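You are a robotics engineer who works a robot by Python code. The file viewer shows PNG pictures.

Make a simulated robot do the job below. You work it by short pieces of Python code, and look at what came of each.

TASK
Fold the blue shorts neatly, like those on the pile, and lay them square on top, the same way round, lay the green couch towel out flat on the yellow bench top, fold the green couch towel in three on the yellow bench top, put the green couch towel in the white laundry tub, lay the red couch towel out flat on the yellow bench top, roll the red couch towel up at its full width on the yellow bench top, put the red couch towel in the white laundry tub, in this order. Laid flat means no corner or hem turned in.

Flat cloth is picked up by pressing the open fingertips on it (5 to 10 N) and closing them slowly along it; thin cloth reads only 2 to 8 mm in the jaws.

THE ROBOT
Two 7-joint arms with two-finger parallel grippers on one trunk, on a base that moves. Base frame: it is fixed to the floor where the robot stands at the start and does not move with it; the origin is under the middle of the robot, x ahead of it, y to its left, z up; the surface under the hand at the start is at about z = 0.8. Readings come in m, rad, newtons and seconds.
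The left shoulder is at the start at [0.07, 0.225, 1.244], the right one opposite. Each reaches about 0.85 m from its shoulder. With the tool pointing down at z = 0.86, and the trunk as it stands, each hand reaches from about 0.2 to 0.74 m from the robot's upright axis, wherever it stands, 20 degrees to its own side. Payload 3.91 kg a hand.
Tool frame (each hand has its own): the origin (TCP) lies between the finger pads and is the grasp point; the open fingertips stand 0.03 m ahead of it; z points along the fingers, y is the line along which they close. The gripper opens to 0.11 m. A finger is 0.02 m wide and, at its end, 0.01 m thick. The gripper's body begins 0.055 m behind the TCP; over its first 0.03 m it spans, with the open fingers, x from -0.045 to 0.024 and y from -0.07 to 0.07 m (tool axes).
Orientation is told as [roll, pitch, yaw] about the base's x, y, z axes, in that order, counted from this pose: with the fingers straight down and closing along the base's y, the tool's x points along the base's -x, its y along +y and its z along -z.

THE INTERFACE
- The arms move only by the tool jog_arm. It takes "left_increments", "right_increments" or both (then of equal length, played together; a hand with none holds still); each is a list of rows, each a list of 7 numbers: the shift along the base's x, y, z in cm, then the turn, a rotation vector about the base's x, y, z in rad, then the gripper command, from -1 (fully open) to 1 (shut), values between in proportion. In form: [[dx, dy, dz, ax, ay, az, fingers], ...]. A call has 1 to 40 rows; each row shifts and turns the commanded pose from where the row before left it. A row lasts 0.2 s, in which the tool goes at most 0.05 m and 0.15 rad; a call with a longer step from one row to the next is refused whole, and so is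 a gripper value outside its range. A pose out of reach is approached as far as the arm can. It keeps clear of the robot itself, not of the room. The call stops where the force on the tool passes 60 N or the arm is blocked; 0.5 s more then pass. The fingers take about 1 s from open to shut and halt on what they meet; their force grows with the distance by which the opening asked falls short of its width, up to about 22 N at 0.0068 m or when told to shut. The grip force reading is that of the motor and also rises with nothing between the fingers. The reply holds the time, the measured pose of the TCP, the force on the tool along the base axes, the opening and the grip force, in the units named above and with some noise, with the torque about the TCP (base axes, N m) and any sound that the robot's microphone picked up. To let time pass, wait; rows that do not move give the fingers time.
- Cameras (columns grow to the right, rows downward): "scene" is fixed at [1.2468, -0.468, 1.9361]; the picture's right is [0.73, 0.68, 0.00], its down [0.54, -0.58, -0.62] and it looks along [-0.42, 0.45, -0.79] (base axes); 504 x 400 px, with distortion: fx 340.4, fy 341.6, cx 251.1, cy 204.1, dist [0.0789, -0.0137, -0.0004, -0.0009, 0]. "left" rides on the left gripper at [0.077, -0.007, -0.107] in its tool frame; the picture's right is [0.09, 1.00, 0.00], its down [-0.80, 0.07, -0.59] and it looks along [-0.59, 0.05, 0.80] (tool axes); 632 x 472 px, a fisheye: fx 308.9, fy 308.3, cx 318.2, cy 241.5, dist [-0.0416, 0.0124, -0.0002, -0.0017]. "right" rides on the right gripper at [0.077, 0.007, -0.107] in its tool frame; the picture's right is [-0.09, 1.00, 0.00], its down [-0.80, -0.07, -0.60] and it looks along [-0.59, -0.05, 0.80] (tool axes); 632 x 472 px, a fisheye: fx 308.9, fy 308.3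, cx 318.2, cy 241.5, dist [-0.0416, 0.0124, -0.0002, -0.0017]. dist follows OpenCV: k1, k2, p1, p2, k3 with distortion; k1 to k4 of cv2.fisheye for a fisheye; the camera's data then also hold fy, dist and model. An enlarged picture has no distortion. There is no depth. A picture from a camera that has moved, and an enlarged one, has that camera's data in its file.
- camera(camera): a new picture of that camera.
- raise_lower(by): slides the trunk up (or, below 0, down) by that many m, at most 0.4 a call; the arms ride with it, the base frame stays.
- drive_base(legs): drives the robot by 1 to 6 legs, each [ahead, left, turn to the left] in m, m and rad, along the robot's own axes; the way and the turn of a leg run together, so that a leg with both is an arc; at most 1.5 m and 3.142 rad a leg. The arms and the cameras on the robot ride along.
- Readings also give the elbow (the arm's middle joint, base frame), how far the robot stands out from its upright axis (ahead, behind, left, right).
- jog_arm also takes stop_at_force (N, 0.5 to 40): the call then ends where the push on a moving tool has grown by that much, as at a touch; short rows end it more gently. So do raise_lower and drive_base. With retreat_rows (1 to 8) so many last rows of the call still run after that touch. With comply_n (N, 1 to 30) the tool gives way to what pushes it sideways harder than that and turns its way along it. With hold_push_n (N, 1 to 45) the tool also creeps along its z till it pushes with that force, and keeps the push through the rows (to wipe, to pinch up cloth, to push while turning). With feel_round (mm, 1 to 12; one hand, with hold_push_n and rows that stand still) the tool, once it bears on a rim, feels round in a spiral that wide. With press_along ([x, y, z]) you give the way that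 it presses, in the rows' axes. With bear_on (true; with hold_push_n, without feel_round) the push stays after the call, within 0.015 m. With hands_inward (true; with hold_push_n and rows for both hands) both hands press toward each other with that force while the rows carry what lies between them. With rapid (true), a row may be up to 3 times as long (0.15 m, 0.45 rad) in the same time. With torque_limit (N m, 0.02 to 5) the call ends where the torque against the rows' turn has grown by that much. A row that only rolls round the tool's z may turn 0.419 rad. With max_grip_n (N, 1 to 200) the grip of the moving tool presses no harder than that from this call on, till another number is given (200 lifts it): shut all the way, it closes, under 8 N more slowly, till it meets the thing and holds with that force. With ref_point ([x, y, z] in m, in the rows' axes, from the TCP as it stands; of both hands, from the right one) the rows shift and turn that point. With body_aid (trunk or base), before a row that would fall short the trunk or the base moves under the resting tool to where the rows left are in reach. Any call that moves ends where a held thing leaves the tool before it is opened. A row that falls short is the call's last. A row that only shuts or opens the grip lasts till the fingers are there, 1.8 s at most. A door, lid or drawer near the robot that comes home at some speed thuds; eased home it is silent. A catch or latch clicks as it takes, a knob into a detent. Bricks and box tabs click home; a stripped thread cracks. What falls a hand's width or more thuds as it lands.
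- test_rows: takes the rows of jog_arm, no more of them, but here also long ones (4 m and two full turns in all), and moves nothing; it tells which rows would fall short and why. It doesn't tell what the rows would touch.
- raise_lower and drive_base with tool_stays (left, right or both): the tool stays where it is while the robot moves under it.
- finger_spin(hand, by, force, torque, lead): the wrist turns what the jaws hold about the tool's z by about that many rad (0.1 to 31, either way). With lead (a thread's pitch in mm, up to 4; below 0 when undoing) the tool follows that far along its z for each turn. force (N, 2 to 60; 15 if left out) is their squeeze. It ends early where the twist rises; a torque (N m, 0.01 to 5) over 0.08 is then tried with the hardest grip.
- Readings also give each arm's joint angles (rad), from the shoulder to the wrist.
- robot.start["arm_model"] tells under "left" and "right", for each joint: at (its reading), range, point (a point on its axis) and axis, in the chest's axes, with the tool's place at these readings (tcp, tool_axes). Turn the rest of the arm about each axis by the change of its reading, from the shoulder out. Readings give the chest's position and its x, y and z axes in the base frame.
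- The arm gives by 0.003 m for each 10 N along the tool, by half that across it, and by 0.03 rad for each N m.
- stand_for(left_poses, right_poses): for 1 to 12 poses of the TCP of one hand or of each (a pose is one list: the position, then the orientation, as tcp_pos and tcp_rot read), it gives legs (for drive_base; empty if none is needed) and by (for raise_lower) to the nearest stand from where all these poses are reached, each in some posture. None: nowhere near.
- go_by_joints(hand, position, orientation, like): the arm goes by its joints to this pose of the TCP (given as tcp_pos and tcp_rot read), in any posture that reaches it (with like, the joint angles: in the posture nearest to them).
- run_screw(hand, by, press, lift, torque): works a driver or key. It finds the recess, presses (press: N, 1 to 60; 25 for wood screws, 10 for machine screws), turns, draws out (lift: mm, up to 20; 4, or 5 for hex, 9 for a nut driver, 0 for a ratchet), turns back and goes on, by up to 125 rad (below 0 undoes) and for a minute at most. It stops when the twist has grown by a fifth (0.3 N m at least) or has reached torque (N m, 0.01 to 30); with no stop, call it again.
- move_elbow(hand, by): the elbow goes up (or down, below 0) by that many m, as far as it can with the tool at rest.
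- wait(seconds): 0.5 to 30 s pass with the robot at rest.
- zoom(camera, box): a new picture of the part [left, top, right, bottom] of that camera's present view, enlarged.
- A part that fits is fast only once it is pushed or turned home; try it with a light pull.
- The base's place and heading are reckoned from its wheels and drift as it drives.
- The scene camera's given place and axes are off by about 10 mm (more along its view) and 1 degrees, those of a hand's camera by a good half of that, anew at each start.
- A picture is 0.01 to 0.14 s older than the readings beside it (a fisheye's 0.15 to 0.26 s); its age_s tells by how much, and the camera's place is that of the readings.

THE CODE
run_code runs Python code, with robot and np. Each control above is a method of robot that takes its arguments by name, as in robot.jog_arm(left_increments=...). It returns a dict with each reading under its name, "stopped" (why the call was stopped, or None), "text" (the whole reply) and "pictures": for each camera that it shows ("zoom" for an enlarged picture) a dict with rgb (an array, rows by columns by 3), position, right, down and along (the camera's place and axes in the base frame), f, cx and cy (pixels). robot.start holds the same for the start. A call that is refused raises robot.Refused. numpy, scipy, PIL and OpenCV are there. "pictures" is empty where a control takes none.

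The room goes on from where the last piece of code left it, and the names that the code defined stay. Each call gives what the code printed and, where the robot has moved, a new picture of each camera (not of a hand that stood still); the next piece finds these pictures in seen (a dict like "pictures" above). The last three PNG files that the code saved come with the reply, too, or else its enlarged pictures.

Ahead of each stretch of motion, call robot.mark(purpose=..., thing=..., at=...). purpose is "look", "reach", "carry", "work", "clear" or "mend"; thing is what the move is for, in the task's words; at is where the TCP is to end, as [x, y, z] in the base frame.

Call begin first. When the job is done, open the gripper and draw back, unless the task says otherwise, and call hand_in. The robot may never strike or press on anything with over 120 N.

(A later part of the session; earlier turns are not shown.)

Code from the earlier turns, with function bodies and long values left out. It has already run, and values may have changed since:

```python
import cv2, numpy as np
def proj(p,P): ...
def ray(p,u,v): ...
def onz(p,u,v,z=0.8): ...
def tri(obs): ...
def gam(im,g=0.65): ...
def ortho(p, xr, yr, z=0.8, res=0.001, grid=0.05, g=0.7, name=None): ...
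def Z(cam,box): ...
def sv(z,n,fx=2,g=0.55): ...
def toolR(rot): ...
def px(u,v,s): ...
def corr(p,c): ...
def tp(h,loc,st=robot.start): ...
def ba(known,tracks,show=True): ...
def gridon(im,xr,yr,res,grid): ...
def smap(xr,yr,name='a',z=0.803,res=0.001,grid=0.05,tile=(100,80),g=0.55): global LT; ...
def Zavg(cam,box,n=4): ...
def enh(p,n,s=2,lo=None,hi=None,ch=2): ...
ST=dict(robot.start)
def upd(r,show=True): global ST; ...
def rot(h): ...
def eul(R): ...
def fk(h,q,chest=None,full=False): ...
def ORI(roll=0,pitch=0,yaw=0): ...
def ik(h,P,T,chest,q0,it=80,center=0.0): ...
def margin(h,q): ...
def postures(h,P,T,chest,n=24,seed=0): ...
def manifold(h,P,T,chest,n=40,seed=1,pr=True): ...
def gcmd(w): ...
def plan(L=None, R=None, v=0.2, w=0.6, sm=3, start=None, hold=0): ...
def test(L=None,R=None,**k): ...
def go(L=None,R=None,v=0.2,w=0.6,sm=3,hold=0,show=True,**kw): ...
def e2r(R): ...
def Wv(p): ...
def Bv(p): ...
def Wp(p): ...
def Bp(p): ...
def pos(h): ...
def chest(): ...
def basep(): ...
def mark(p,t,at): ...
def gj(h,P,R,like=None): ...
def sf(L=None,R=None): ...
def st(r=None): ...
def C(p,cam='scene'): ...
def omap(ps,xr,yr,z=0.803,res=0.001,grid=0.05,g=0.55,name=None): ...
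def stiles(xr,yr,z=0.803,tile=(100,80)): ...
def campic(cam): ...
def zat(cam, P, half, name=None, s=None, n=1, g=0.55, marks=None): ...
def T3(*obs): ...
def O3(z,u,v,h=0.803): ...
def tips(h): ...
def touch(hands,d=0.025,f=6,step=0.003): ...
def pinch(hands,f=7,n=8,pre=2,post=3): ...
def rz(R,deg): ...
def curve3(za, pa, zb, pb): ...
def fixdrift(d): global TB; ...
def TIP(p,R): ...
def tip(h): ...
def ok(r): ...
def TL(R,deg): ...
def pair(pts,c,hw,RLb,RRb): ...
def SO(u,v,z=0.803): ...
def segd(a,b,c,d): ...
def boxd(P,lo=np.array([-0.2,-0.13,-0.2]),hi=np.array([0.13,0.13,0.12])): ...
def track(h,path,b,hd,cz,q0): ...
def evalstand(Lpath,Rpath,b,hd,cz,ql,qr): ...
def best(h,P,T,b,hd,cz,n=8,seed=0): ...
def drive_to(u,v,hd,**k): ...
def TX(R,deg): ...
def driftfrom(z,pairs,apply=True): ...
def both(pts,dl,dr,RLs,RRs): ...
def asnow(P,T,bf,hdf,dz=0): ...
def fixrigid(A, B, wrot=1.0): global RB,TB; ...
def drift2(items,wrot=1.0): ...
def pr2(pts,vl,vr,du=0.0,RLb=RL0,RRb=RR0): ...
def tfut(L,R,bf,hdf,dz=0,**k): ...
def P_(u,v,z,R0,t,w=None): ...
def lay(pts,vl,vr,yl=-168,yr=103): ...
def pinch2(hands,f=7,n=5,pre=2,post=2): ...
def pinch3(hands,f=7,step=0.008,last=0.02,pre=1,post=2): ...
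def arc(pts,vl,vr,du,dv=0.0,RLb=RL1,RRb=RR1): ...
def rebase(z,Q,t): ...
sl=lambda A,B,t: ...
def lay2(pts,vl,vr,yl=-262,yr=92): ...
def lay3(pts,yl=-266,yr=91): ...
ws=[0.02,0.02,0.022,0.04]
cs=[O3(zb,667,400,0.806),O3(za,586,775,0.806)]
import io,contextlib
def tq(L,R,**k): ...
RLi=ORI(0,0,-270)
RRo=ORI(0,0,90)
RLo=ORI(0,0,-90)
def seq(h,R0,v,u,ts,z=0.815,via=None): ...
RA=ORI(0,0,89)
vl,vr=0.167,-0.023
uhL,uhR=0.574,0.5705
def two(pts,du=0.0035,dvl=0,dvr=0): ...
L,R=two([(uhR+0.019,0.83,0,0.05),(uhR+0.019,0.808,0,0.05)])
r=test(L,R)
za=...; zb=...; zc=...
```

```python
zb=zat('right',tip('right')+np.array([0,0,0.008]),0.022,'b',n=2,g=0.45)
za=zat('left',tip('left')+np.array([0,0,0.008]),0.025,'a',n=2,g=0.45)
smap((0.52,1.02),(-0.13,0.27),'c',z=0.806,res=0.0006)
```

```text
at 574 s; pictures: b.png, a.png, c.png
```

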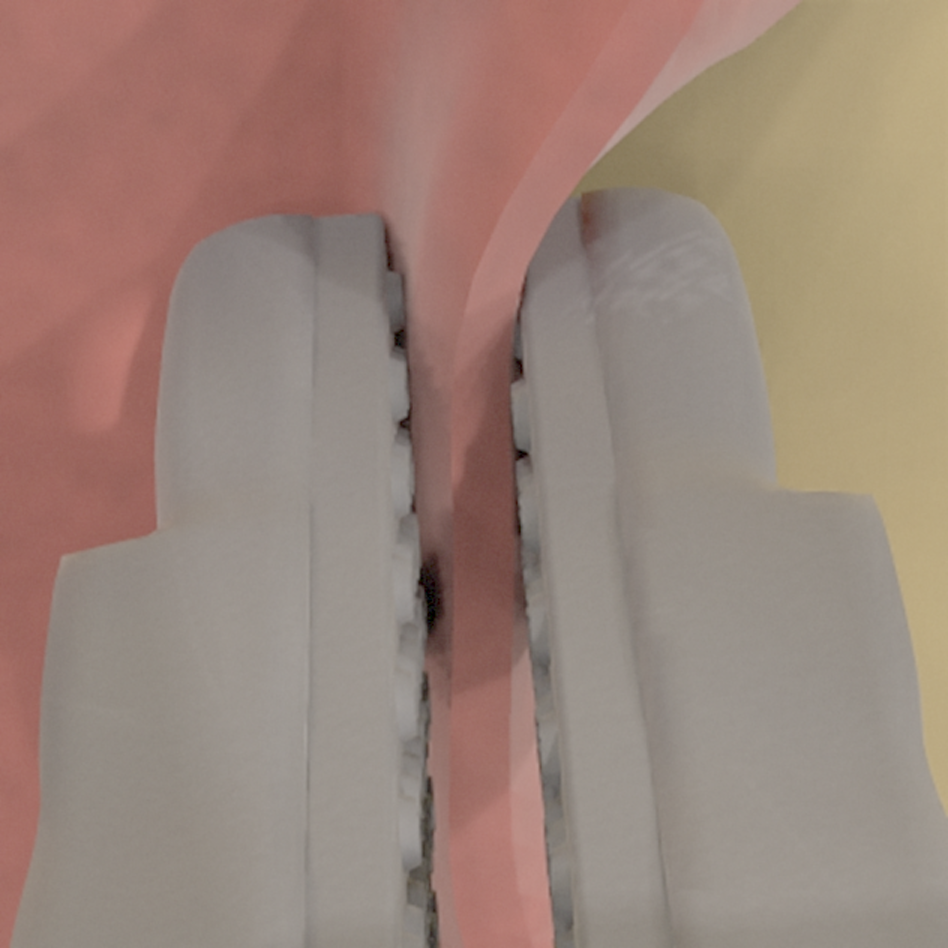

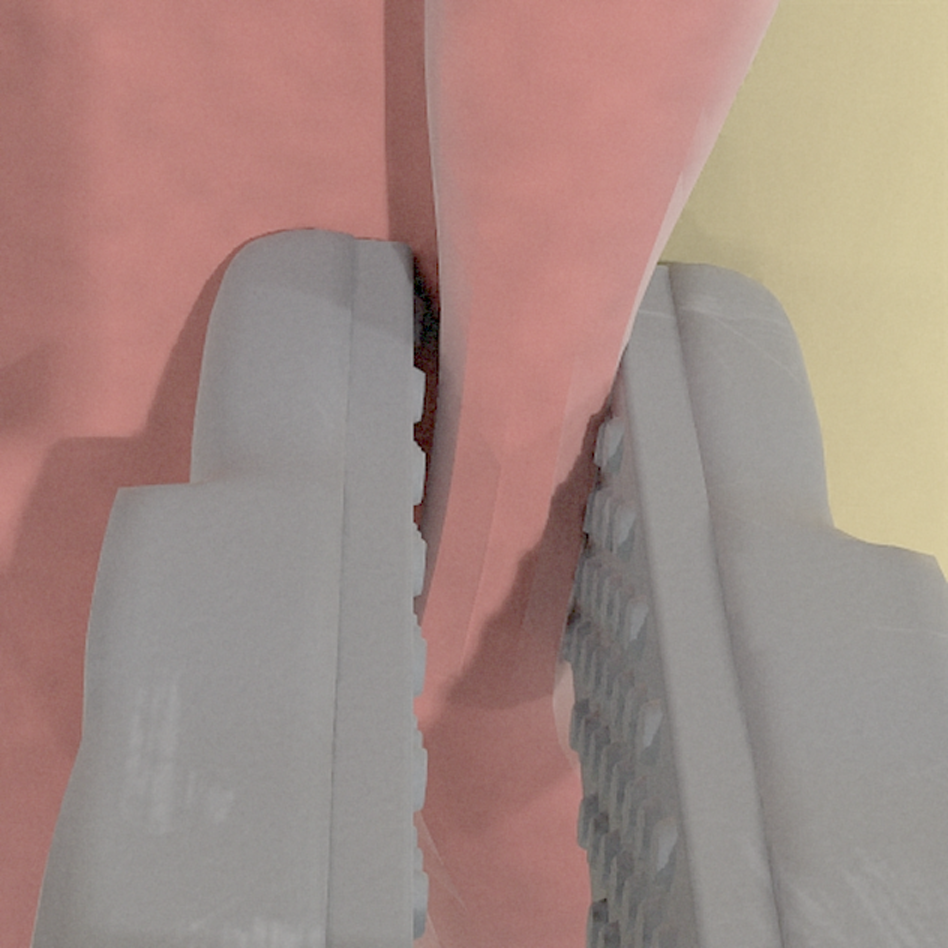

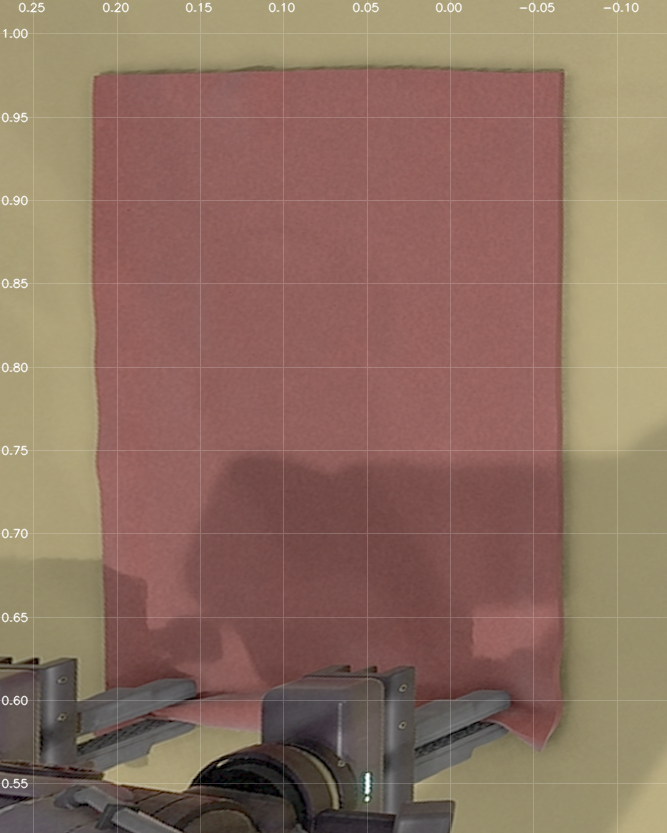

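```python
def two(pts,du=0.003,dv=0.0):
    L=[];R=[]
    for u,z,t,*w in pts:
        a=TL(RA,t); w=w[0] if w else None
        L.append((TIP([u+du,vl+dv,z],a),a,w)); R.append((TIP([u,vr-dv,z],a),a,w))
    return L,R
def look(u=None,hb=0.06,ha=0.08,hc=0.14):
    global za,zb,zc
    u=u or tip('right')[0]
    zb=zat('right',[u,-0.05,0.818],hb,'b',n=1)
    za=zat('left',[u,0.14,0.818],ha,'a',n=1)
    zc=zat('scene',[u,0.06,0.815],hc,'c',n=2)
RA=ORI(0,0,90)
L,R=two([(0.603,0.82,-12),(0.620,0.837,-30),(0.638,0.838,-48)],dv=0.0015)
r=test(L,R,v=0.06)
if ok(r):
    mark('work','red couch towel, first turn of the roll',R[-1][0])
    go(L,R,v=0.06,w=0.6,hold=1)
    look()
```

```text
10 rows: every row is in reach
t 577.5 stopped None base [0.2762 0.09  ] -0.6 chest z 1.2604
  l [0.6613 0.1691 0.8551] [48.4  0.1 90.6] w 0.0068 gf 15.4 F [-1.7 -0.1 -2.1] q [ 1.52  0.   -2.38  1.07 -1.32  1.06 -2.26] el [0.65 0.3  1.23]
  r [ 0.66   -0.0249  0.8557] [47.8  0.3 89.6] w 0.0042 gf 22.2 F [-1.   1.2  0. ] q [ 1.54  0.04 -2.41  1.12 -1.31  1.04  0.85] el [ 0.65 -0.14  1.24]
  > left joints allow a turn about the tool's z of: [0.873, -5.236]
  > right joints allow a turn about the tool's z of: [2.269, -4.014]
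  miss {'left': [-2.0, 0.6, -3.0], 'right': [-0.3, -0.4, -2.4]}
at 578 s; pictures: scene, right, left, b.png, a.png, c.png
```

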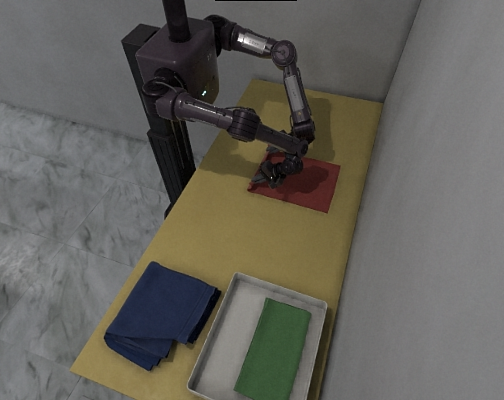

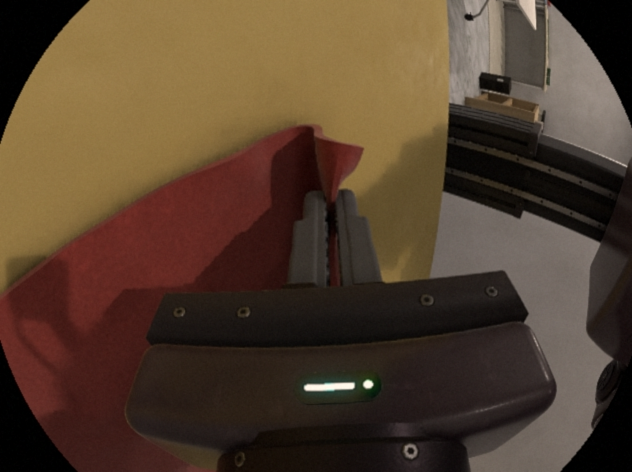

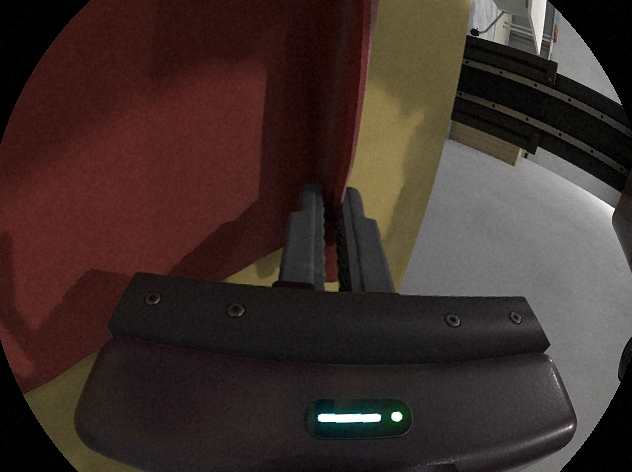

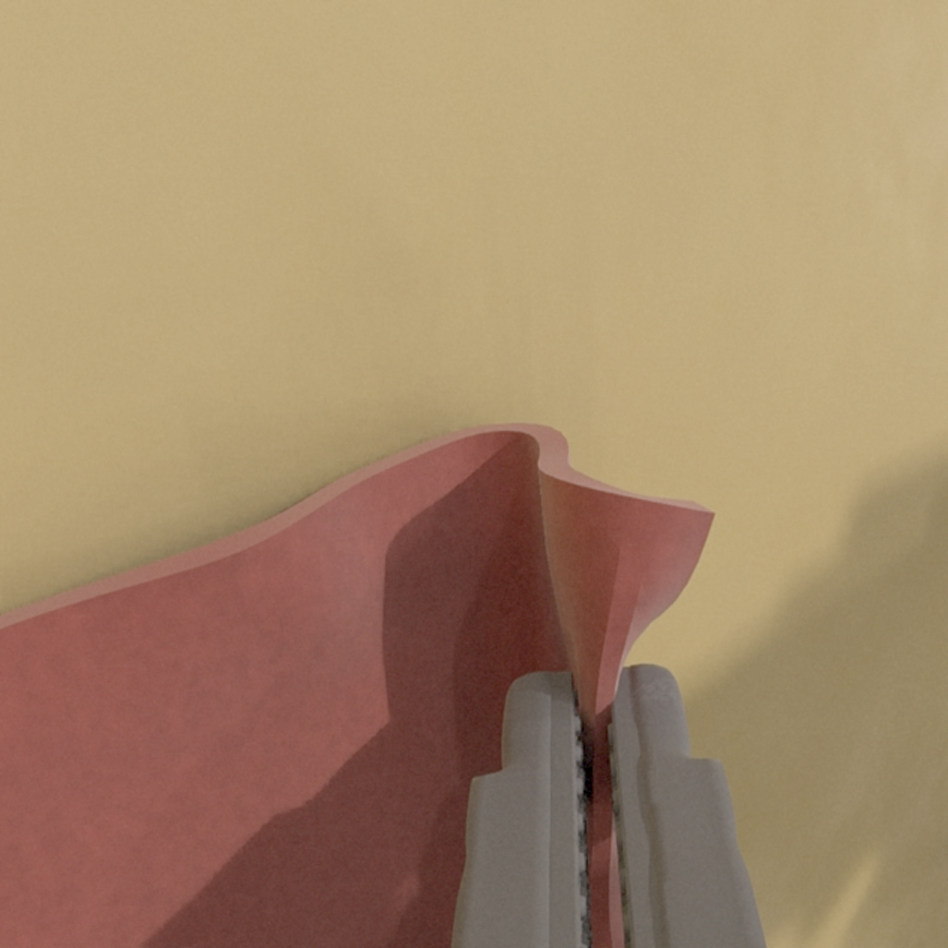

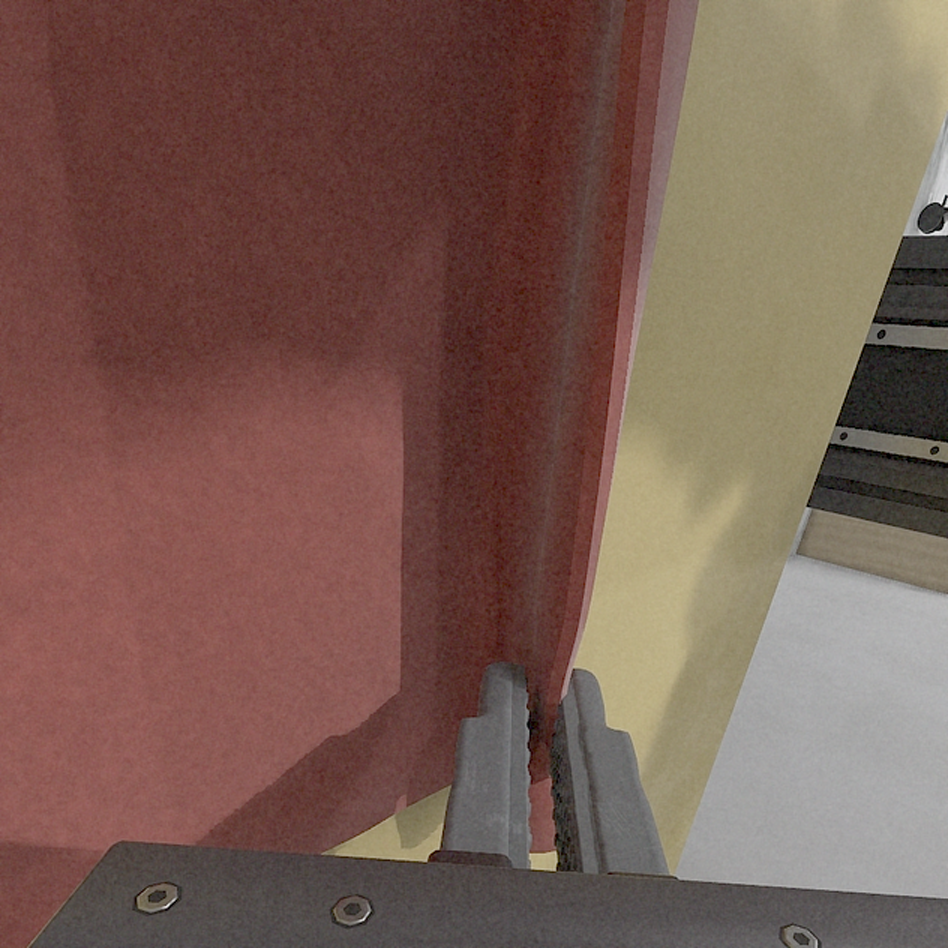

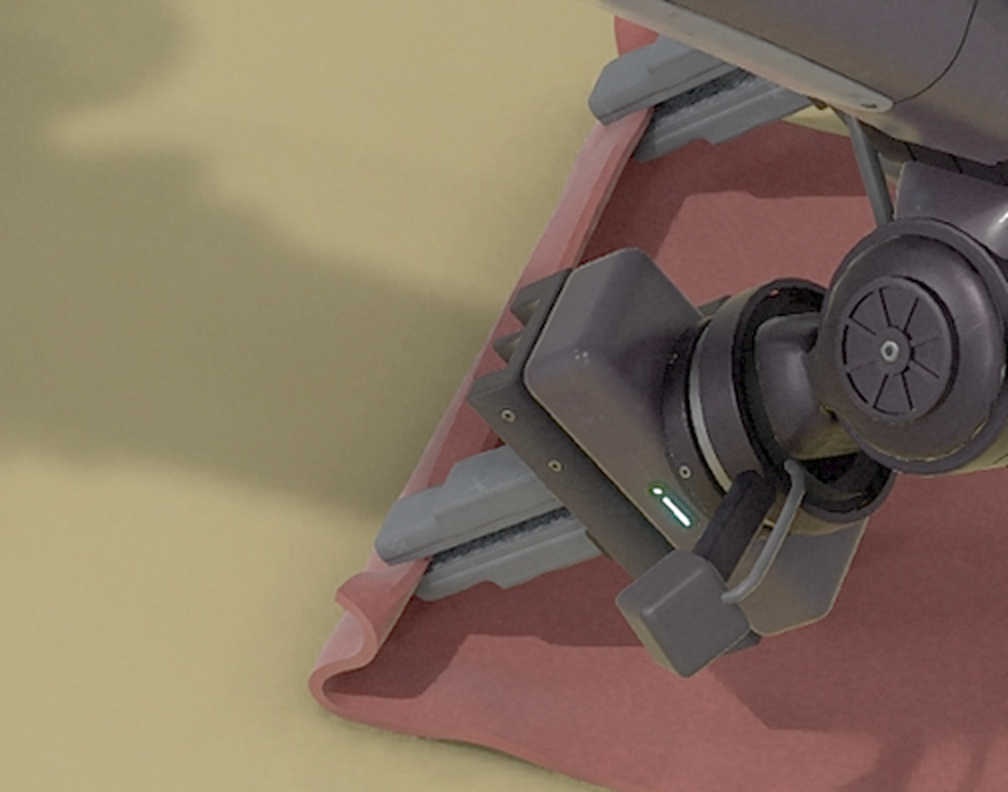

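```python
T3((zb,713,513),(zc,337,597))
C_=curve3(zb,[(300,505),(400,458),(480,432),(525,428),(553,445),(555,468),(590,487),(660,501)],zc,[(560,775),(480,748),(400,732),(340,712),(318,690),(325,672),(355,660),(372,640),(362,615),(340,598)])
print(tip('left'),tip('right'))
smap((0.55,1.02),(-0.13,0.27),'c',z=0.806,res=0.0006)
```

```text
[ 0.6304 -0.0609  0.8522] miss mm [1.7 1.7]
(300, 505) [421. 736.] [ 0.6551 -0.0601  0.7949] 0.0
(400, 458) [361. 719.] [ 0.6372 -0.0624  0.7983] 0.1
(480, 432) [324. 696.] [ 0.6265 -0.0642  0.8063] 0.1
(525, 428) [322. 679.] [ 0.6266 -0.0659  0.8165] 0.0
(553, 445) [354. 660.] [ 0.6378 -0.0684  0.8326] 0.1
(555, 468) [362. 651.] [ 0.6394 -0.0659  0.8342] 0.1
(590, 487) [369. 633.] [ 0.6414 -0.0649  0.842 ] 0.1
(660, 501) [352. 607.] [ 0.635  -0.0621  0.8483] 0.0
[0.6389 0.1688 0.8352] [ 0.6378 -0.0248  0.8355]
at 578 s; pictures: c.png
```

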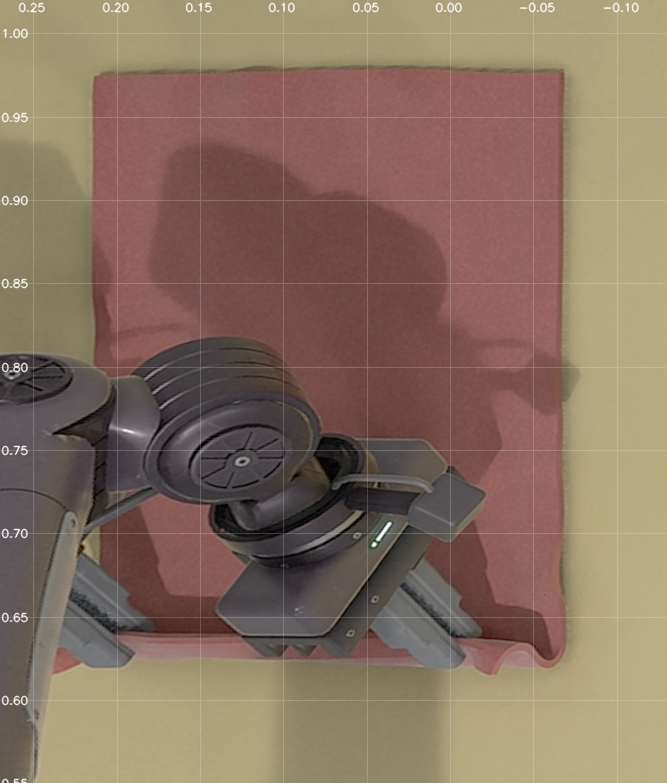

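```python
L1,R1=two([(0.627,0.825,-48),(0.616,0.8195,-46)],dv=0.001)
L2,R2=two([(0.620,0.823,-44,0.018),(0.636,0.821,-32,0.022),(0.660,0.819,-20,0.028),(0.675,0.819,-12,0.034),(0.672,0.838,-6,0.045),(0.640,0.856,0,0.06)],dv=0.001)
r=test(L1+L2,R1+R2,v=0.06)
if ok(r):
    mark('work','red couch towel, first turn of the roll',R1[-1][0])
    go(L1,R1,v=0.05,w=0.6,show=False)
    go(L2[:1],R2[:1],v=0.03,hold=2,show=False)
    go(L2[1:],R2[1:],v=0.06,w=0.6,hold=1)
    look(0.63)
```

```text
15 rows: every row is in reach
t 583.3 stopped None base [0.2762 0.09  ] -0.6 chest z 1.2577
  l [0.6436 0.1681 0.8864] [ 0.2 -0.1 90. ] w 0.0588 gf 0.1 F [-0.4 -0.1 -1.2] q [ 1.73  0.42 -2.13  2.02 -1.07 -0.08 -1.59] el [0.63 0.42 1.29]
  r [ 0.6401 -0.0233  0.8866] [-0.1  0.2 90.1] w 0.0582 gf 0.0 F [0.  1.  0.6] q [ 1.77  0.49 -2.19  2.07 -1.03 -0.09  1.49] el [ 0.61 -0.27  1.3 ]
  > left joints allow a turn about the tool's z of: [1.571, -4.712]
  > right joints allow a turn about the tool's z of: [1.571, -4.538]
  miss {'left': [0.6, 0.1, 0.4], 'right': [0.1, 0.7, 0.6]}
at 583 s; pictures: scene, right, left, b.png, a.png, c.png
```

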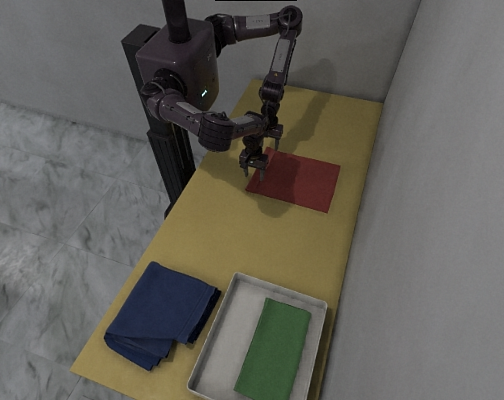

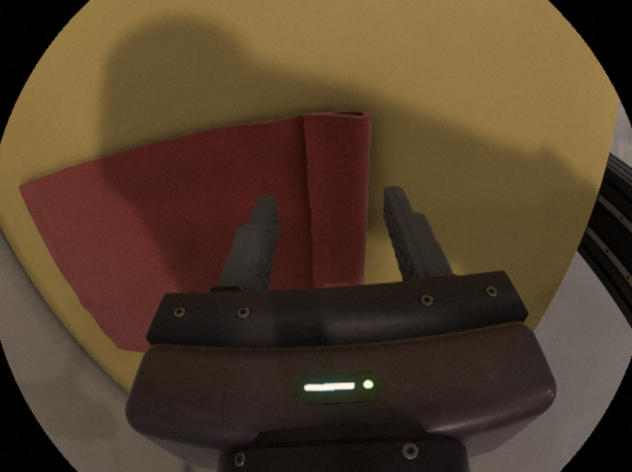

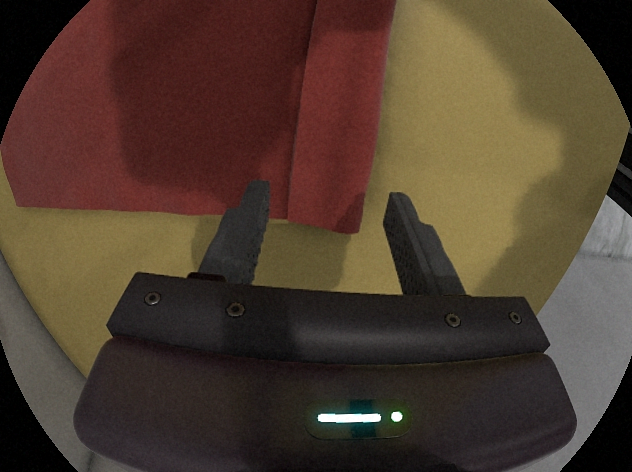

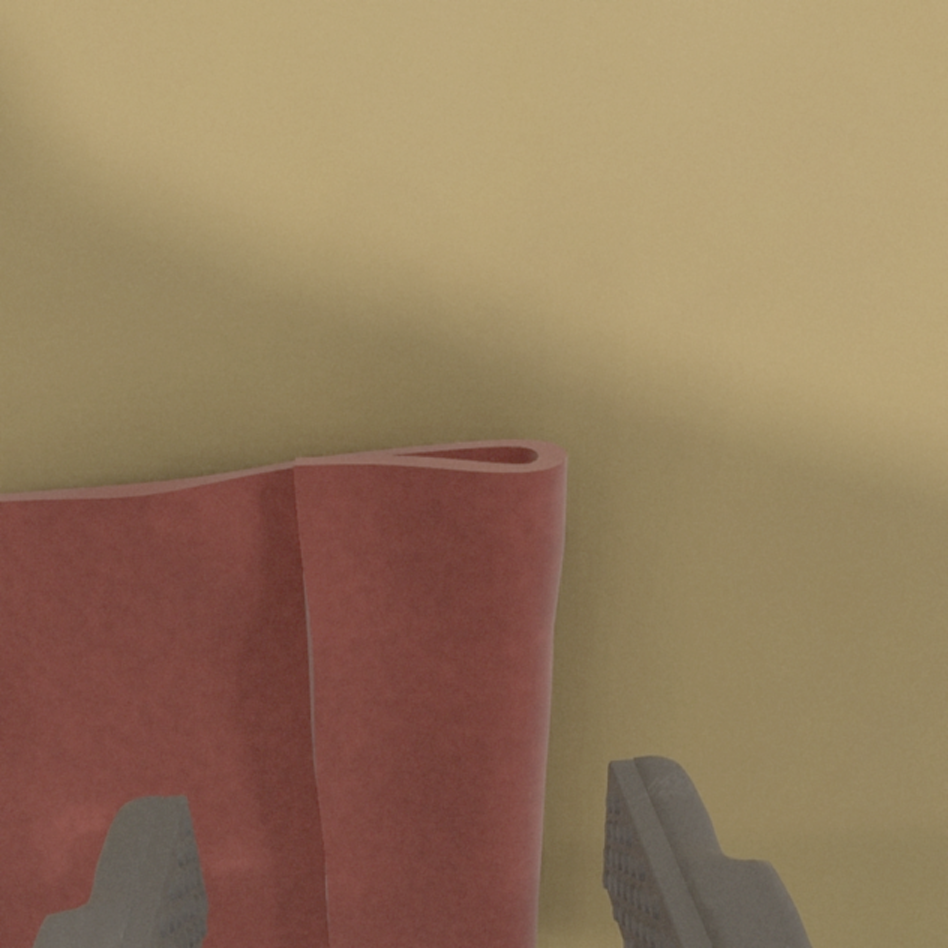

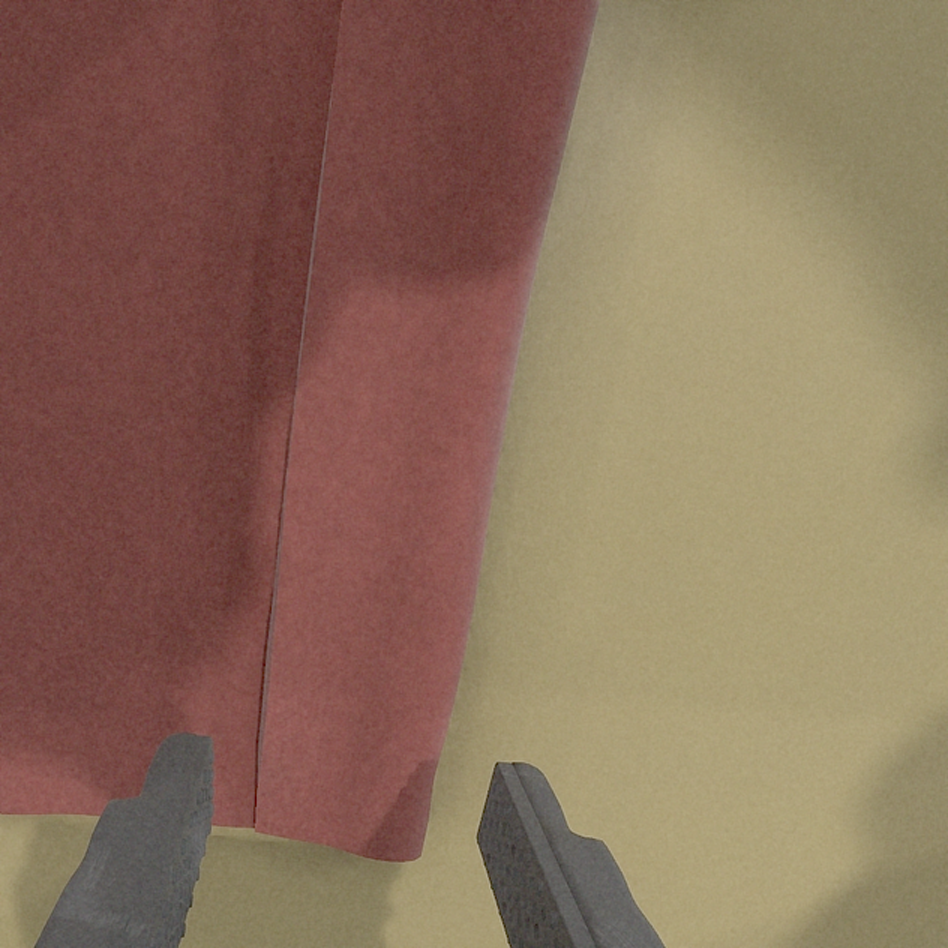

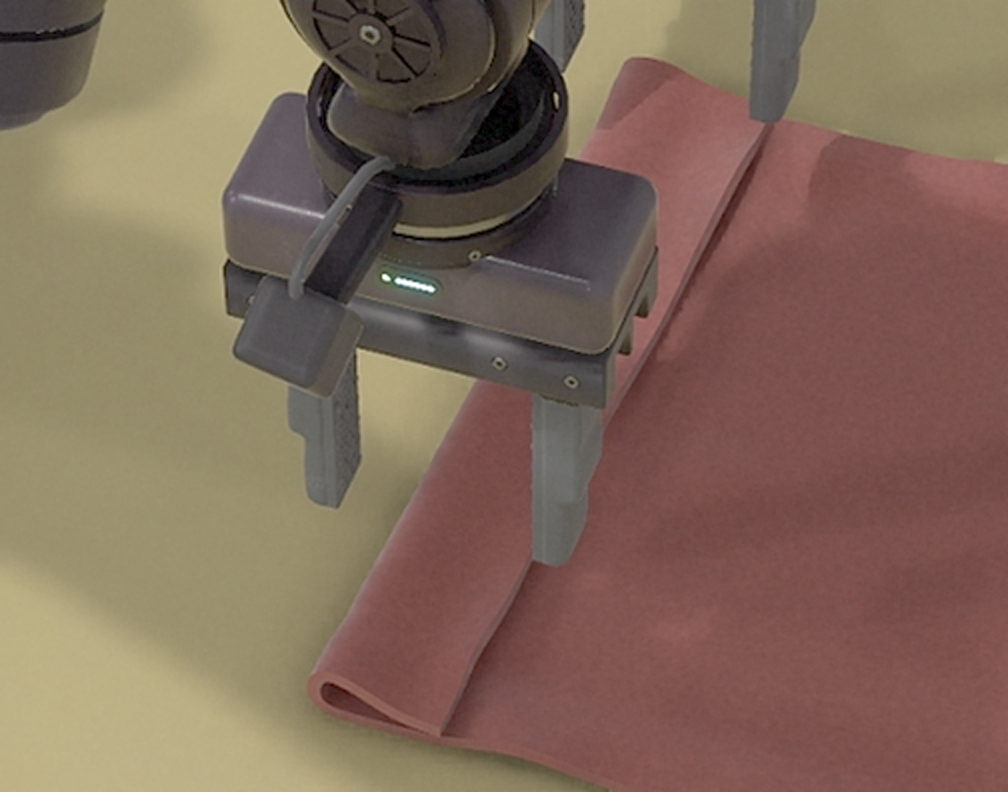

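```python
print('R hem',[O3(zb,*p,0.810).round(4).tolist() for p in [(297,465),(305,600),(315,760),(325,880)]])
print('R nose',[O3(zb,*p,0.810).round(4).tolist() for p in [(568,460),(553,625),(545,780),(538,930)]])
print('L hem',[O3(za,*p,0.810).round(4).tolist() for p in [(254,828),(265,660),(290,440),(320,180)]])
print('L nose',[O3(za,*p,0.810).round(4).tolist() for p in [(422,855),(460,680),(500,450),(555,180)]])
T3((zb,567,457),(zc,309,688)); T3((zb,297,463),(zc,442,735))
smap((0.55,1.02),(-0.13,0.27),'c',z=0.808,res=0.0006)
```

```text
R hem [[0.6516, -0.0648, 0.81], [0.6529, -0.0439, 0.81], [0.6546, -0.0149, 0.81], [0.6556, 0.0105, 0.81]]
R nose [[0.6099, -0.0616, 0.81], [0.6121, -0.0358, 0.81], [0.6133, -0.007, 0.81], [0.6146, 0.0261, 0.81]]
L hem [[0.6657, 0.2088, 0.81], [0.6644, 0.1571, 0.81], [0.6608, 0.1079, 0.81], [0.6578, 0.0666, 0.81]]
L nose [[0.6134, 0.214, 0.81], [0.6129, 0.1578, 0.81], [0.6146, 0.1056, 0.81], [0.6146, 0.0627, 0.81]]
[ 0.6101 -0.0602  0.8035] miss mm [1. 1.]
[ 0.6528 -0.0628  0.8018] miss mm [0.8 0.8]
at 583 s; pictures: c.png
```

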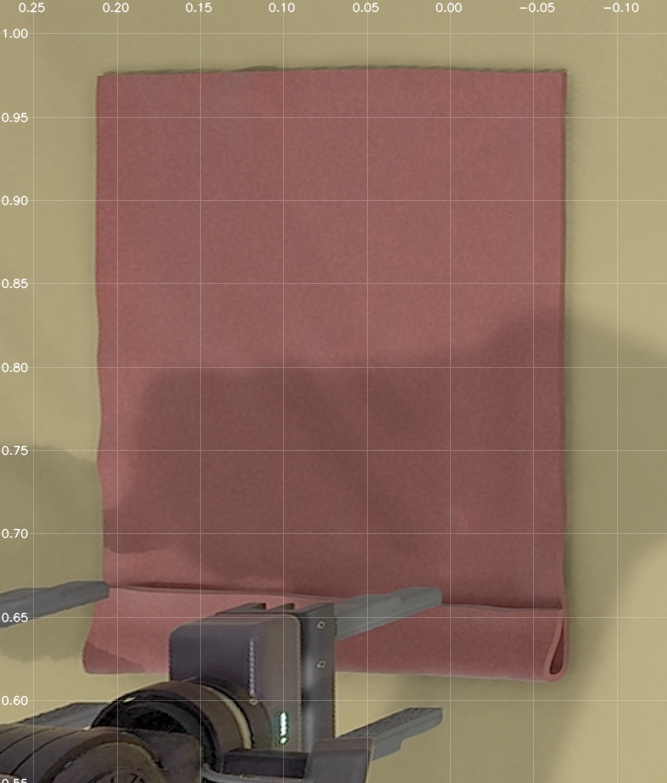

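```python
def both(l,r):
    # l, r: lists of (u,z,tilt,opening)
    L=[];R=[]
    for (u,z,t,w),(u2,z2,t2,w2) in zip(l,r):
        a=TL(RA,t); b=TL(RA,t2); L.append((TIP([u,vl,z],a),a,w)); R.append((TIP([u2,vr,z2],b),b,w2))
    return L,R
nL,nR=0.606,0.609
L,R=both([(nL+0.033,0.825,0,0.066),(nL+0.033,0.8078,0,0.066)],[(nR+0.027,0.825,0,0.054),(nR+0.027,0.8078,0,0.054)])
mark('reach','red couch towel, the turned hem',R[-1][0])
go(L,R,v=0.07,show=False)
L,R=both([(nL+0.012,0.8078,0,0.024)],[(nR+0.012,0.8078,0,0.024)])
mark('work','red couch towel, tuck the hem in',R[-1][0])
go(L,R,v=0.011,hold=2)
print(tip('left'),tip('right'))
look(0.625,hb=0.05,ha=0.06)
```

```text
t 589.1 stopped None base [0.2762 0.09  ] -0.6 chest z 1.2576
  l [0.6188 0.1664 0.8376] [ 0.2  0.2 89.9] w 0.0229 gf 0.0 F [ 0.5  0.3 -1.7] q [ 1.62  0.38 -2.2   2.   -0.98 -0.2  -1.58] el [0.64 0.41 1.26]
  r [ 0.6218 -0.0237  0.8375] [ 0.1 -0.1 90.2] w 0.0237 gf 0.1 F [0.4 0.6 0.5] q [ 1.61  0.49 -2.19  2.02 -1.   -0.22  1.44] el [ 0.62 -0.27  1.26]
  > left_mean force: [0.04, 0.58, -1.7]
  > right_mean force: [0.13, 0.64, 0.41]
  > left joints allow a turn about the tool's z of: [1.571, -4.712]
  > right joints allow a turn about the tool's z of: [1.745, -4.538]
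  miss {'left': [0.8, -0.6, -0.2], 'right': [0.8, -0.7, -0.3]}
[0.6187 0.1663 0.8076] [ 0.6217 -0.0237  0.8075]
at 589 s; pictures: scene, right, left, b.png, a.png, c.png
```

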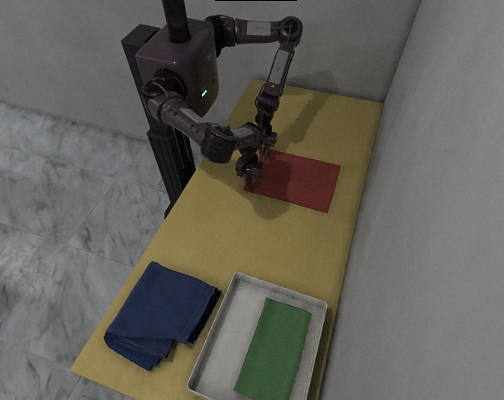

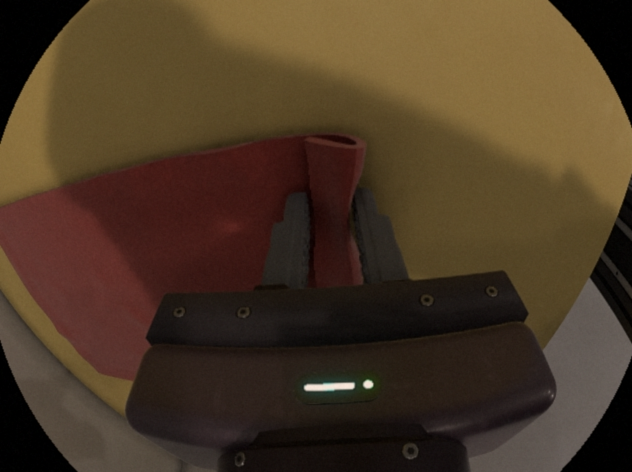

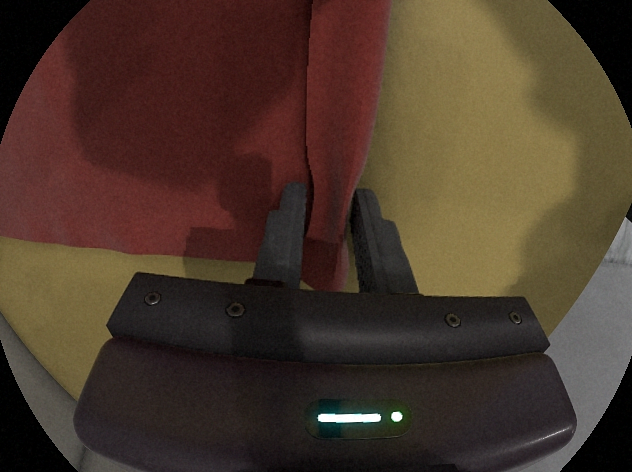

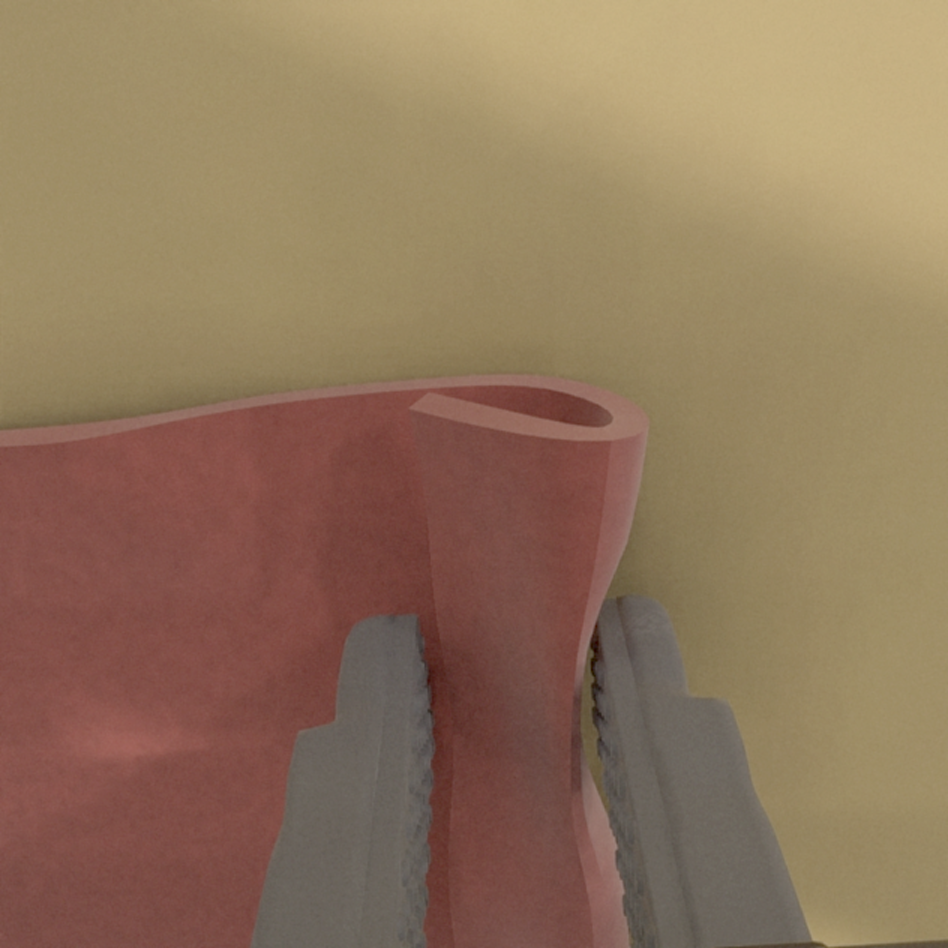

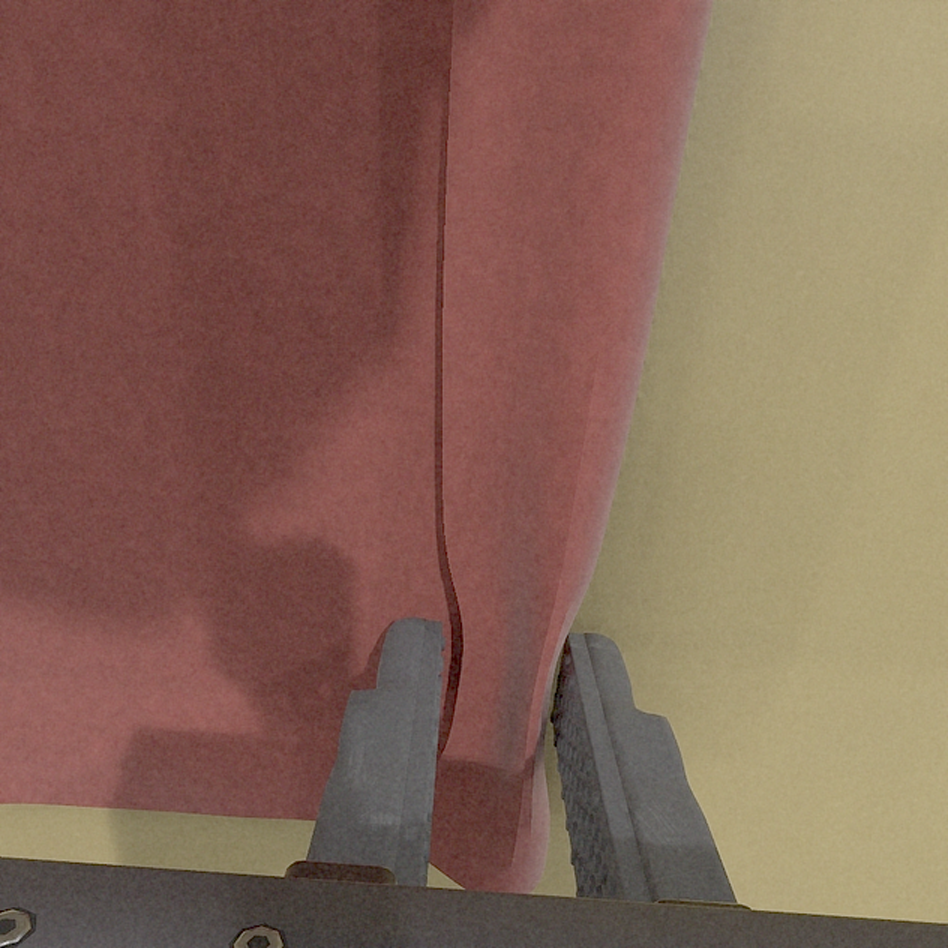

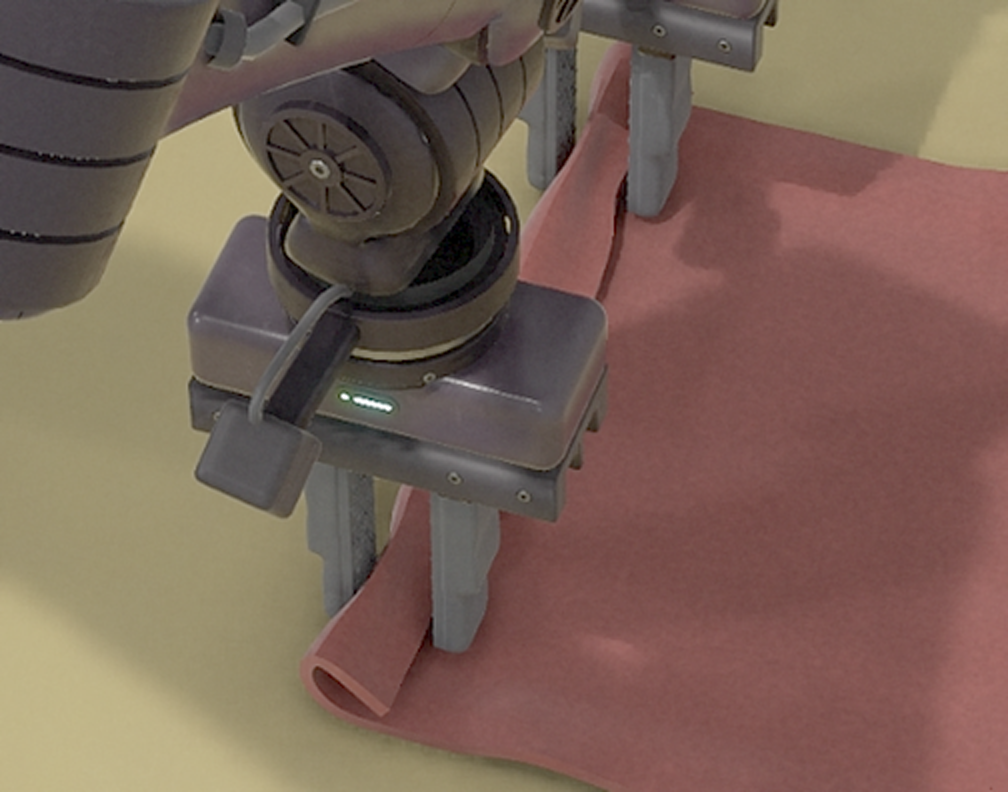

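```python
L,R=both([(0.614,0.8078,0,0.0)],[(0.616,0.8078,0,0.0)])
mark('work','red couch towel, roll it',R[-1][0])
go(L,R,v=0.008,hold=3,show=False); st()
L,R=both([(0.618,0.813,-20,0),(0.626,0.8215,-50,0)],[(0.619,0.813,-20,0),(0.626,0.8215,-50,0)])
r=test(L,R,v=0.06)
if ok(r) and min(ST['left_grip_width'],ST['right_grip_width'])>0.004:
    go(L,R,v=0.06,w=0.6,hold=1)
    print(tip('left'),tip('right'))
look(0.63,hb=0.05,ha=0.06)
```

```text
t 596.4 stopped None base [0.2762 0.09  ] -0.6 chest z 1.2576
  l [0.6148 0.1667 0.8378] [-0.  -0.1 89.9] w 0.0109 gf 21.8 F [-0.   0.9 -0.8] q [ 1.62  0.37 -2.2   2.01 -0.99 -0.21 -1.57] el [0.64 0.4  1.26]
  r [ 0.6163 -0.0229  0.8382] [ 0.  -0.2 89.8] w 0.0062 gf 5.5 F [ 0.5 -0.6  1. ] q [ 1.6   0.49 -2.19  2.04 -1.   -0.24  1.46] el [ 0.62 -0.27  1.25]
10 rows: every row is in reach
t 599.6 stopped None base [0.2762 0.09  ] -0.6 chest z 1.2591
  l [0.648  0.1664 0.8406] [49.8 -0.1 89.9] w 0.0049 gf 22.0 F [-1.3  0.1 -1.2] q [ 1.48 -0.02 -2.4   1.07 -1.29  1.06 -2.24] el [0.65 0.29 1.22]
  r [ 0.6488 -0.0234  0.8407] [49.8  0.  90. ] w 0.0047 gf 21.9 F [ 0.1  1.4 -0.5] q [ 1.49  0.02 -2.42  1.08 -1.33  1.04  0.82] el [ 0.64 -0.13  1.22]
  > left joints allow a turn about the tool's z of: [0.873, -5.236]
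  > right joints allow a turn about the tool's z of: [2.269, -4.014]
  miss {'left': [-1.0, -0.6, -0.2], 'right': [-0.2, -0.4, -0.1]}
[0.6251 0.1664 0.8212] [ 0.6258 -0.0234  0.8213]
at 600 s; pictures: scene, right, left, b.png, a.png, c.png
```

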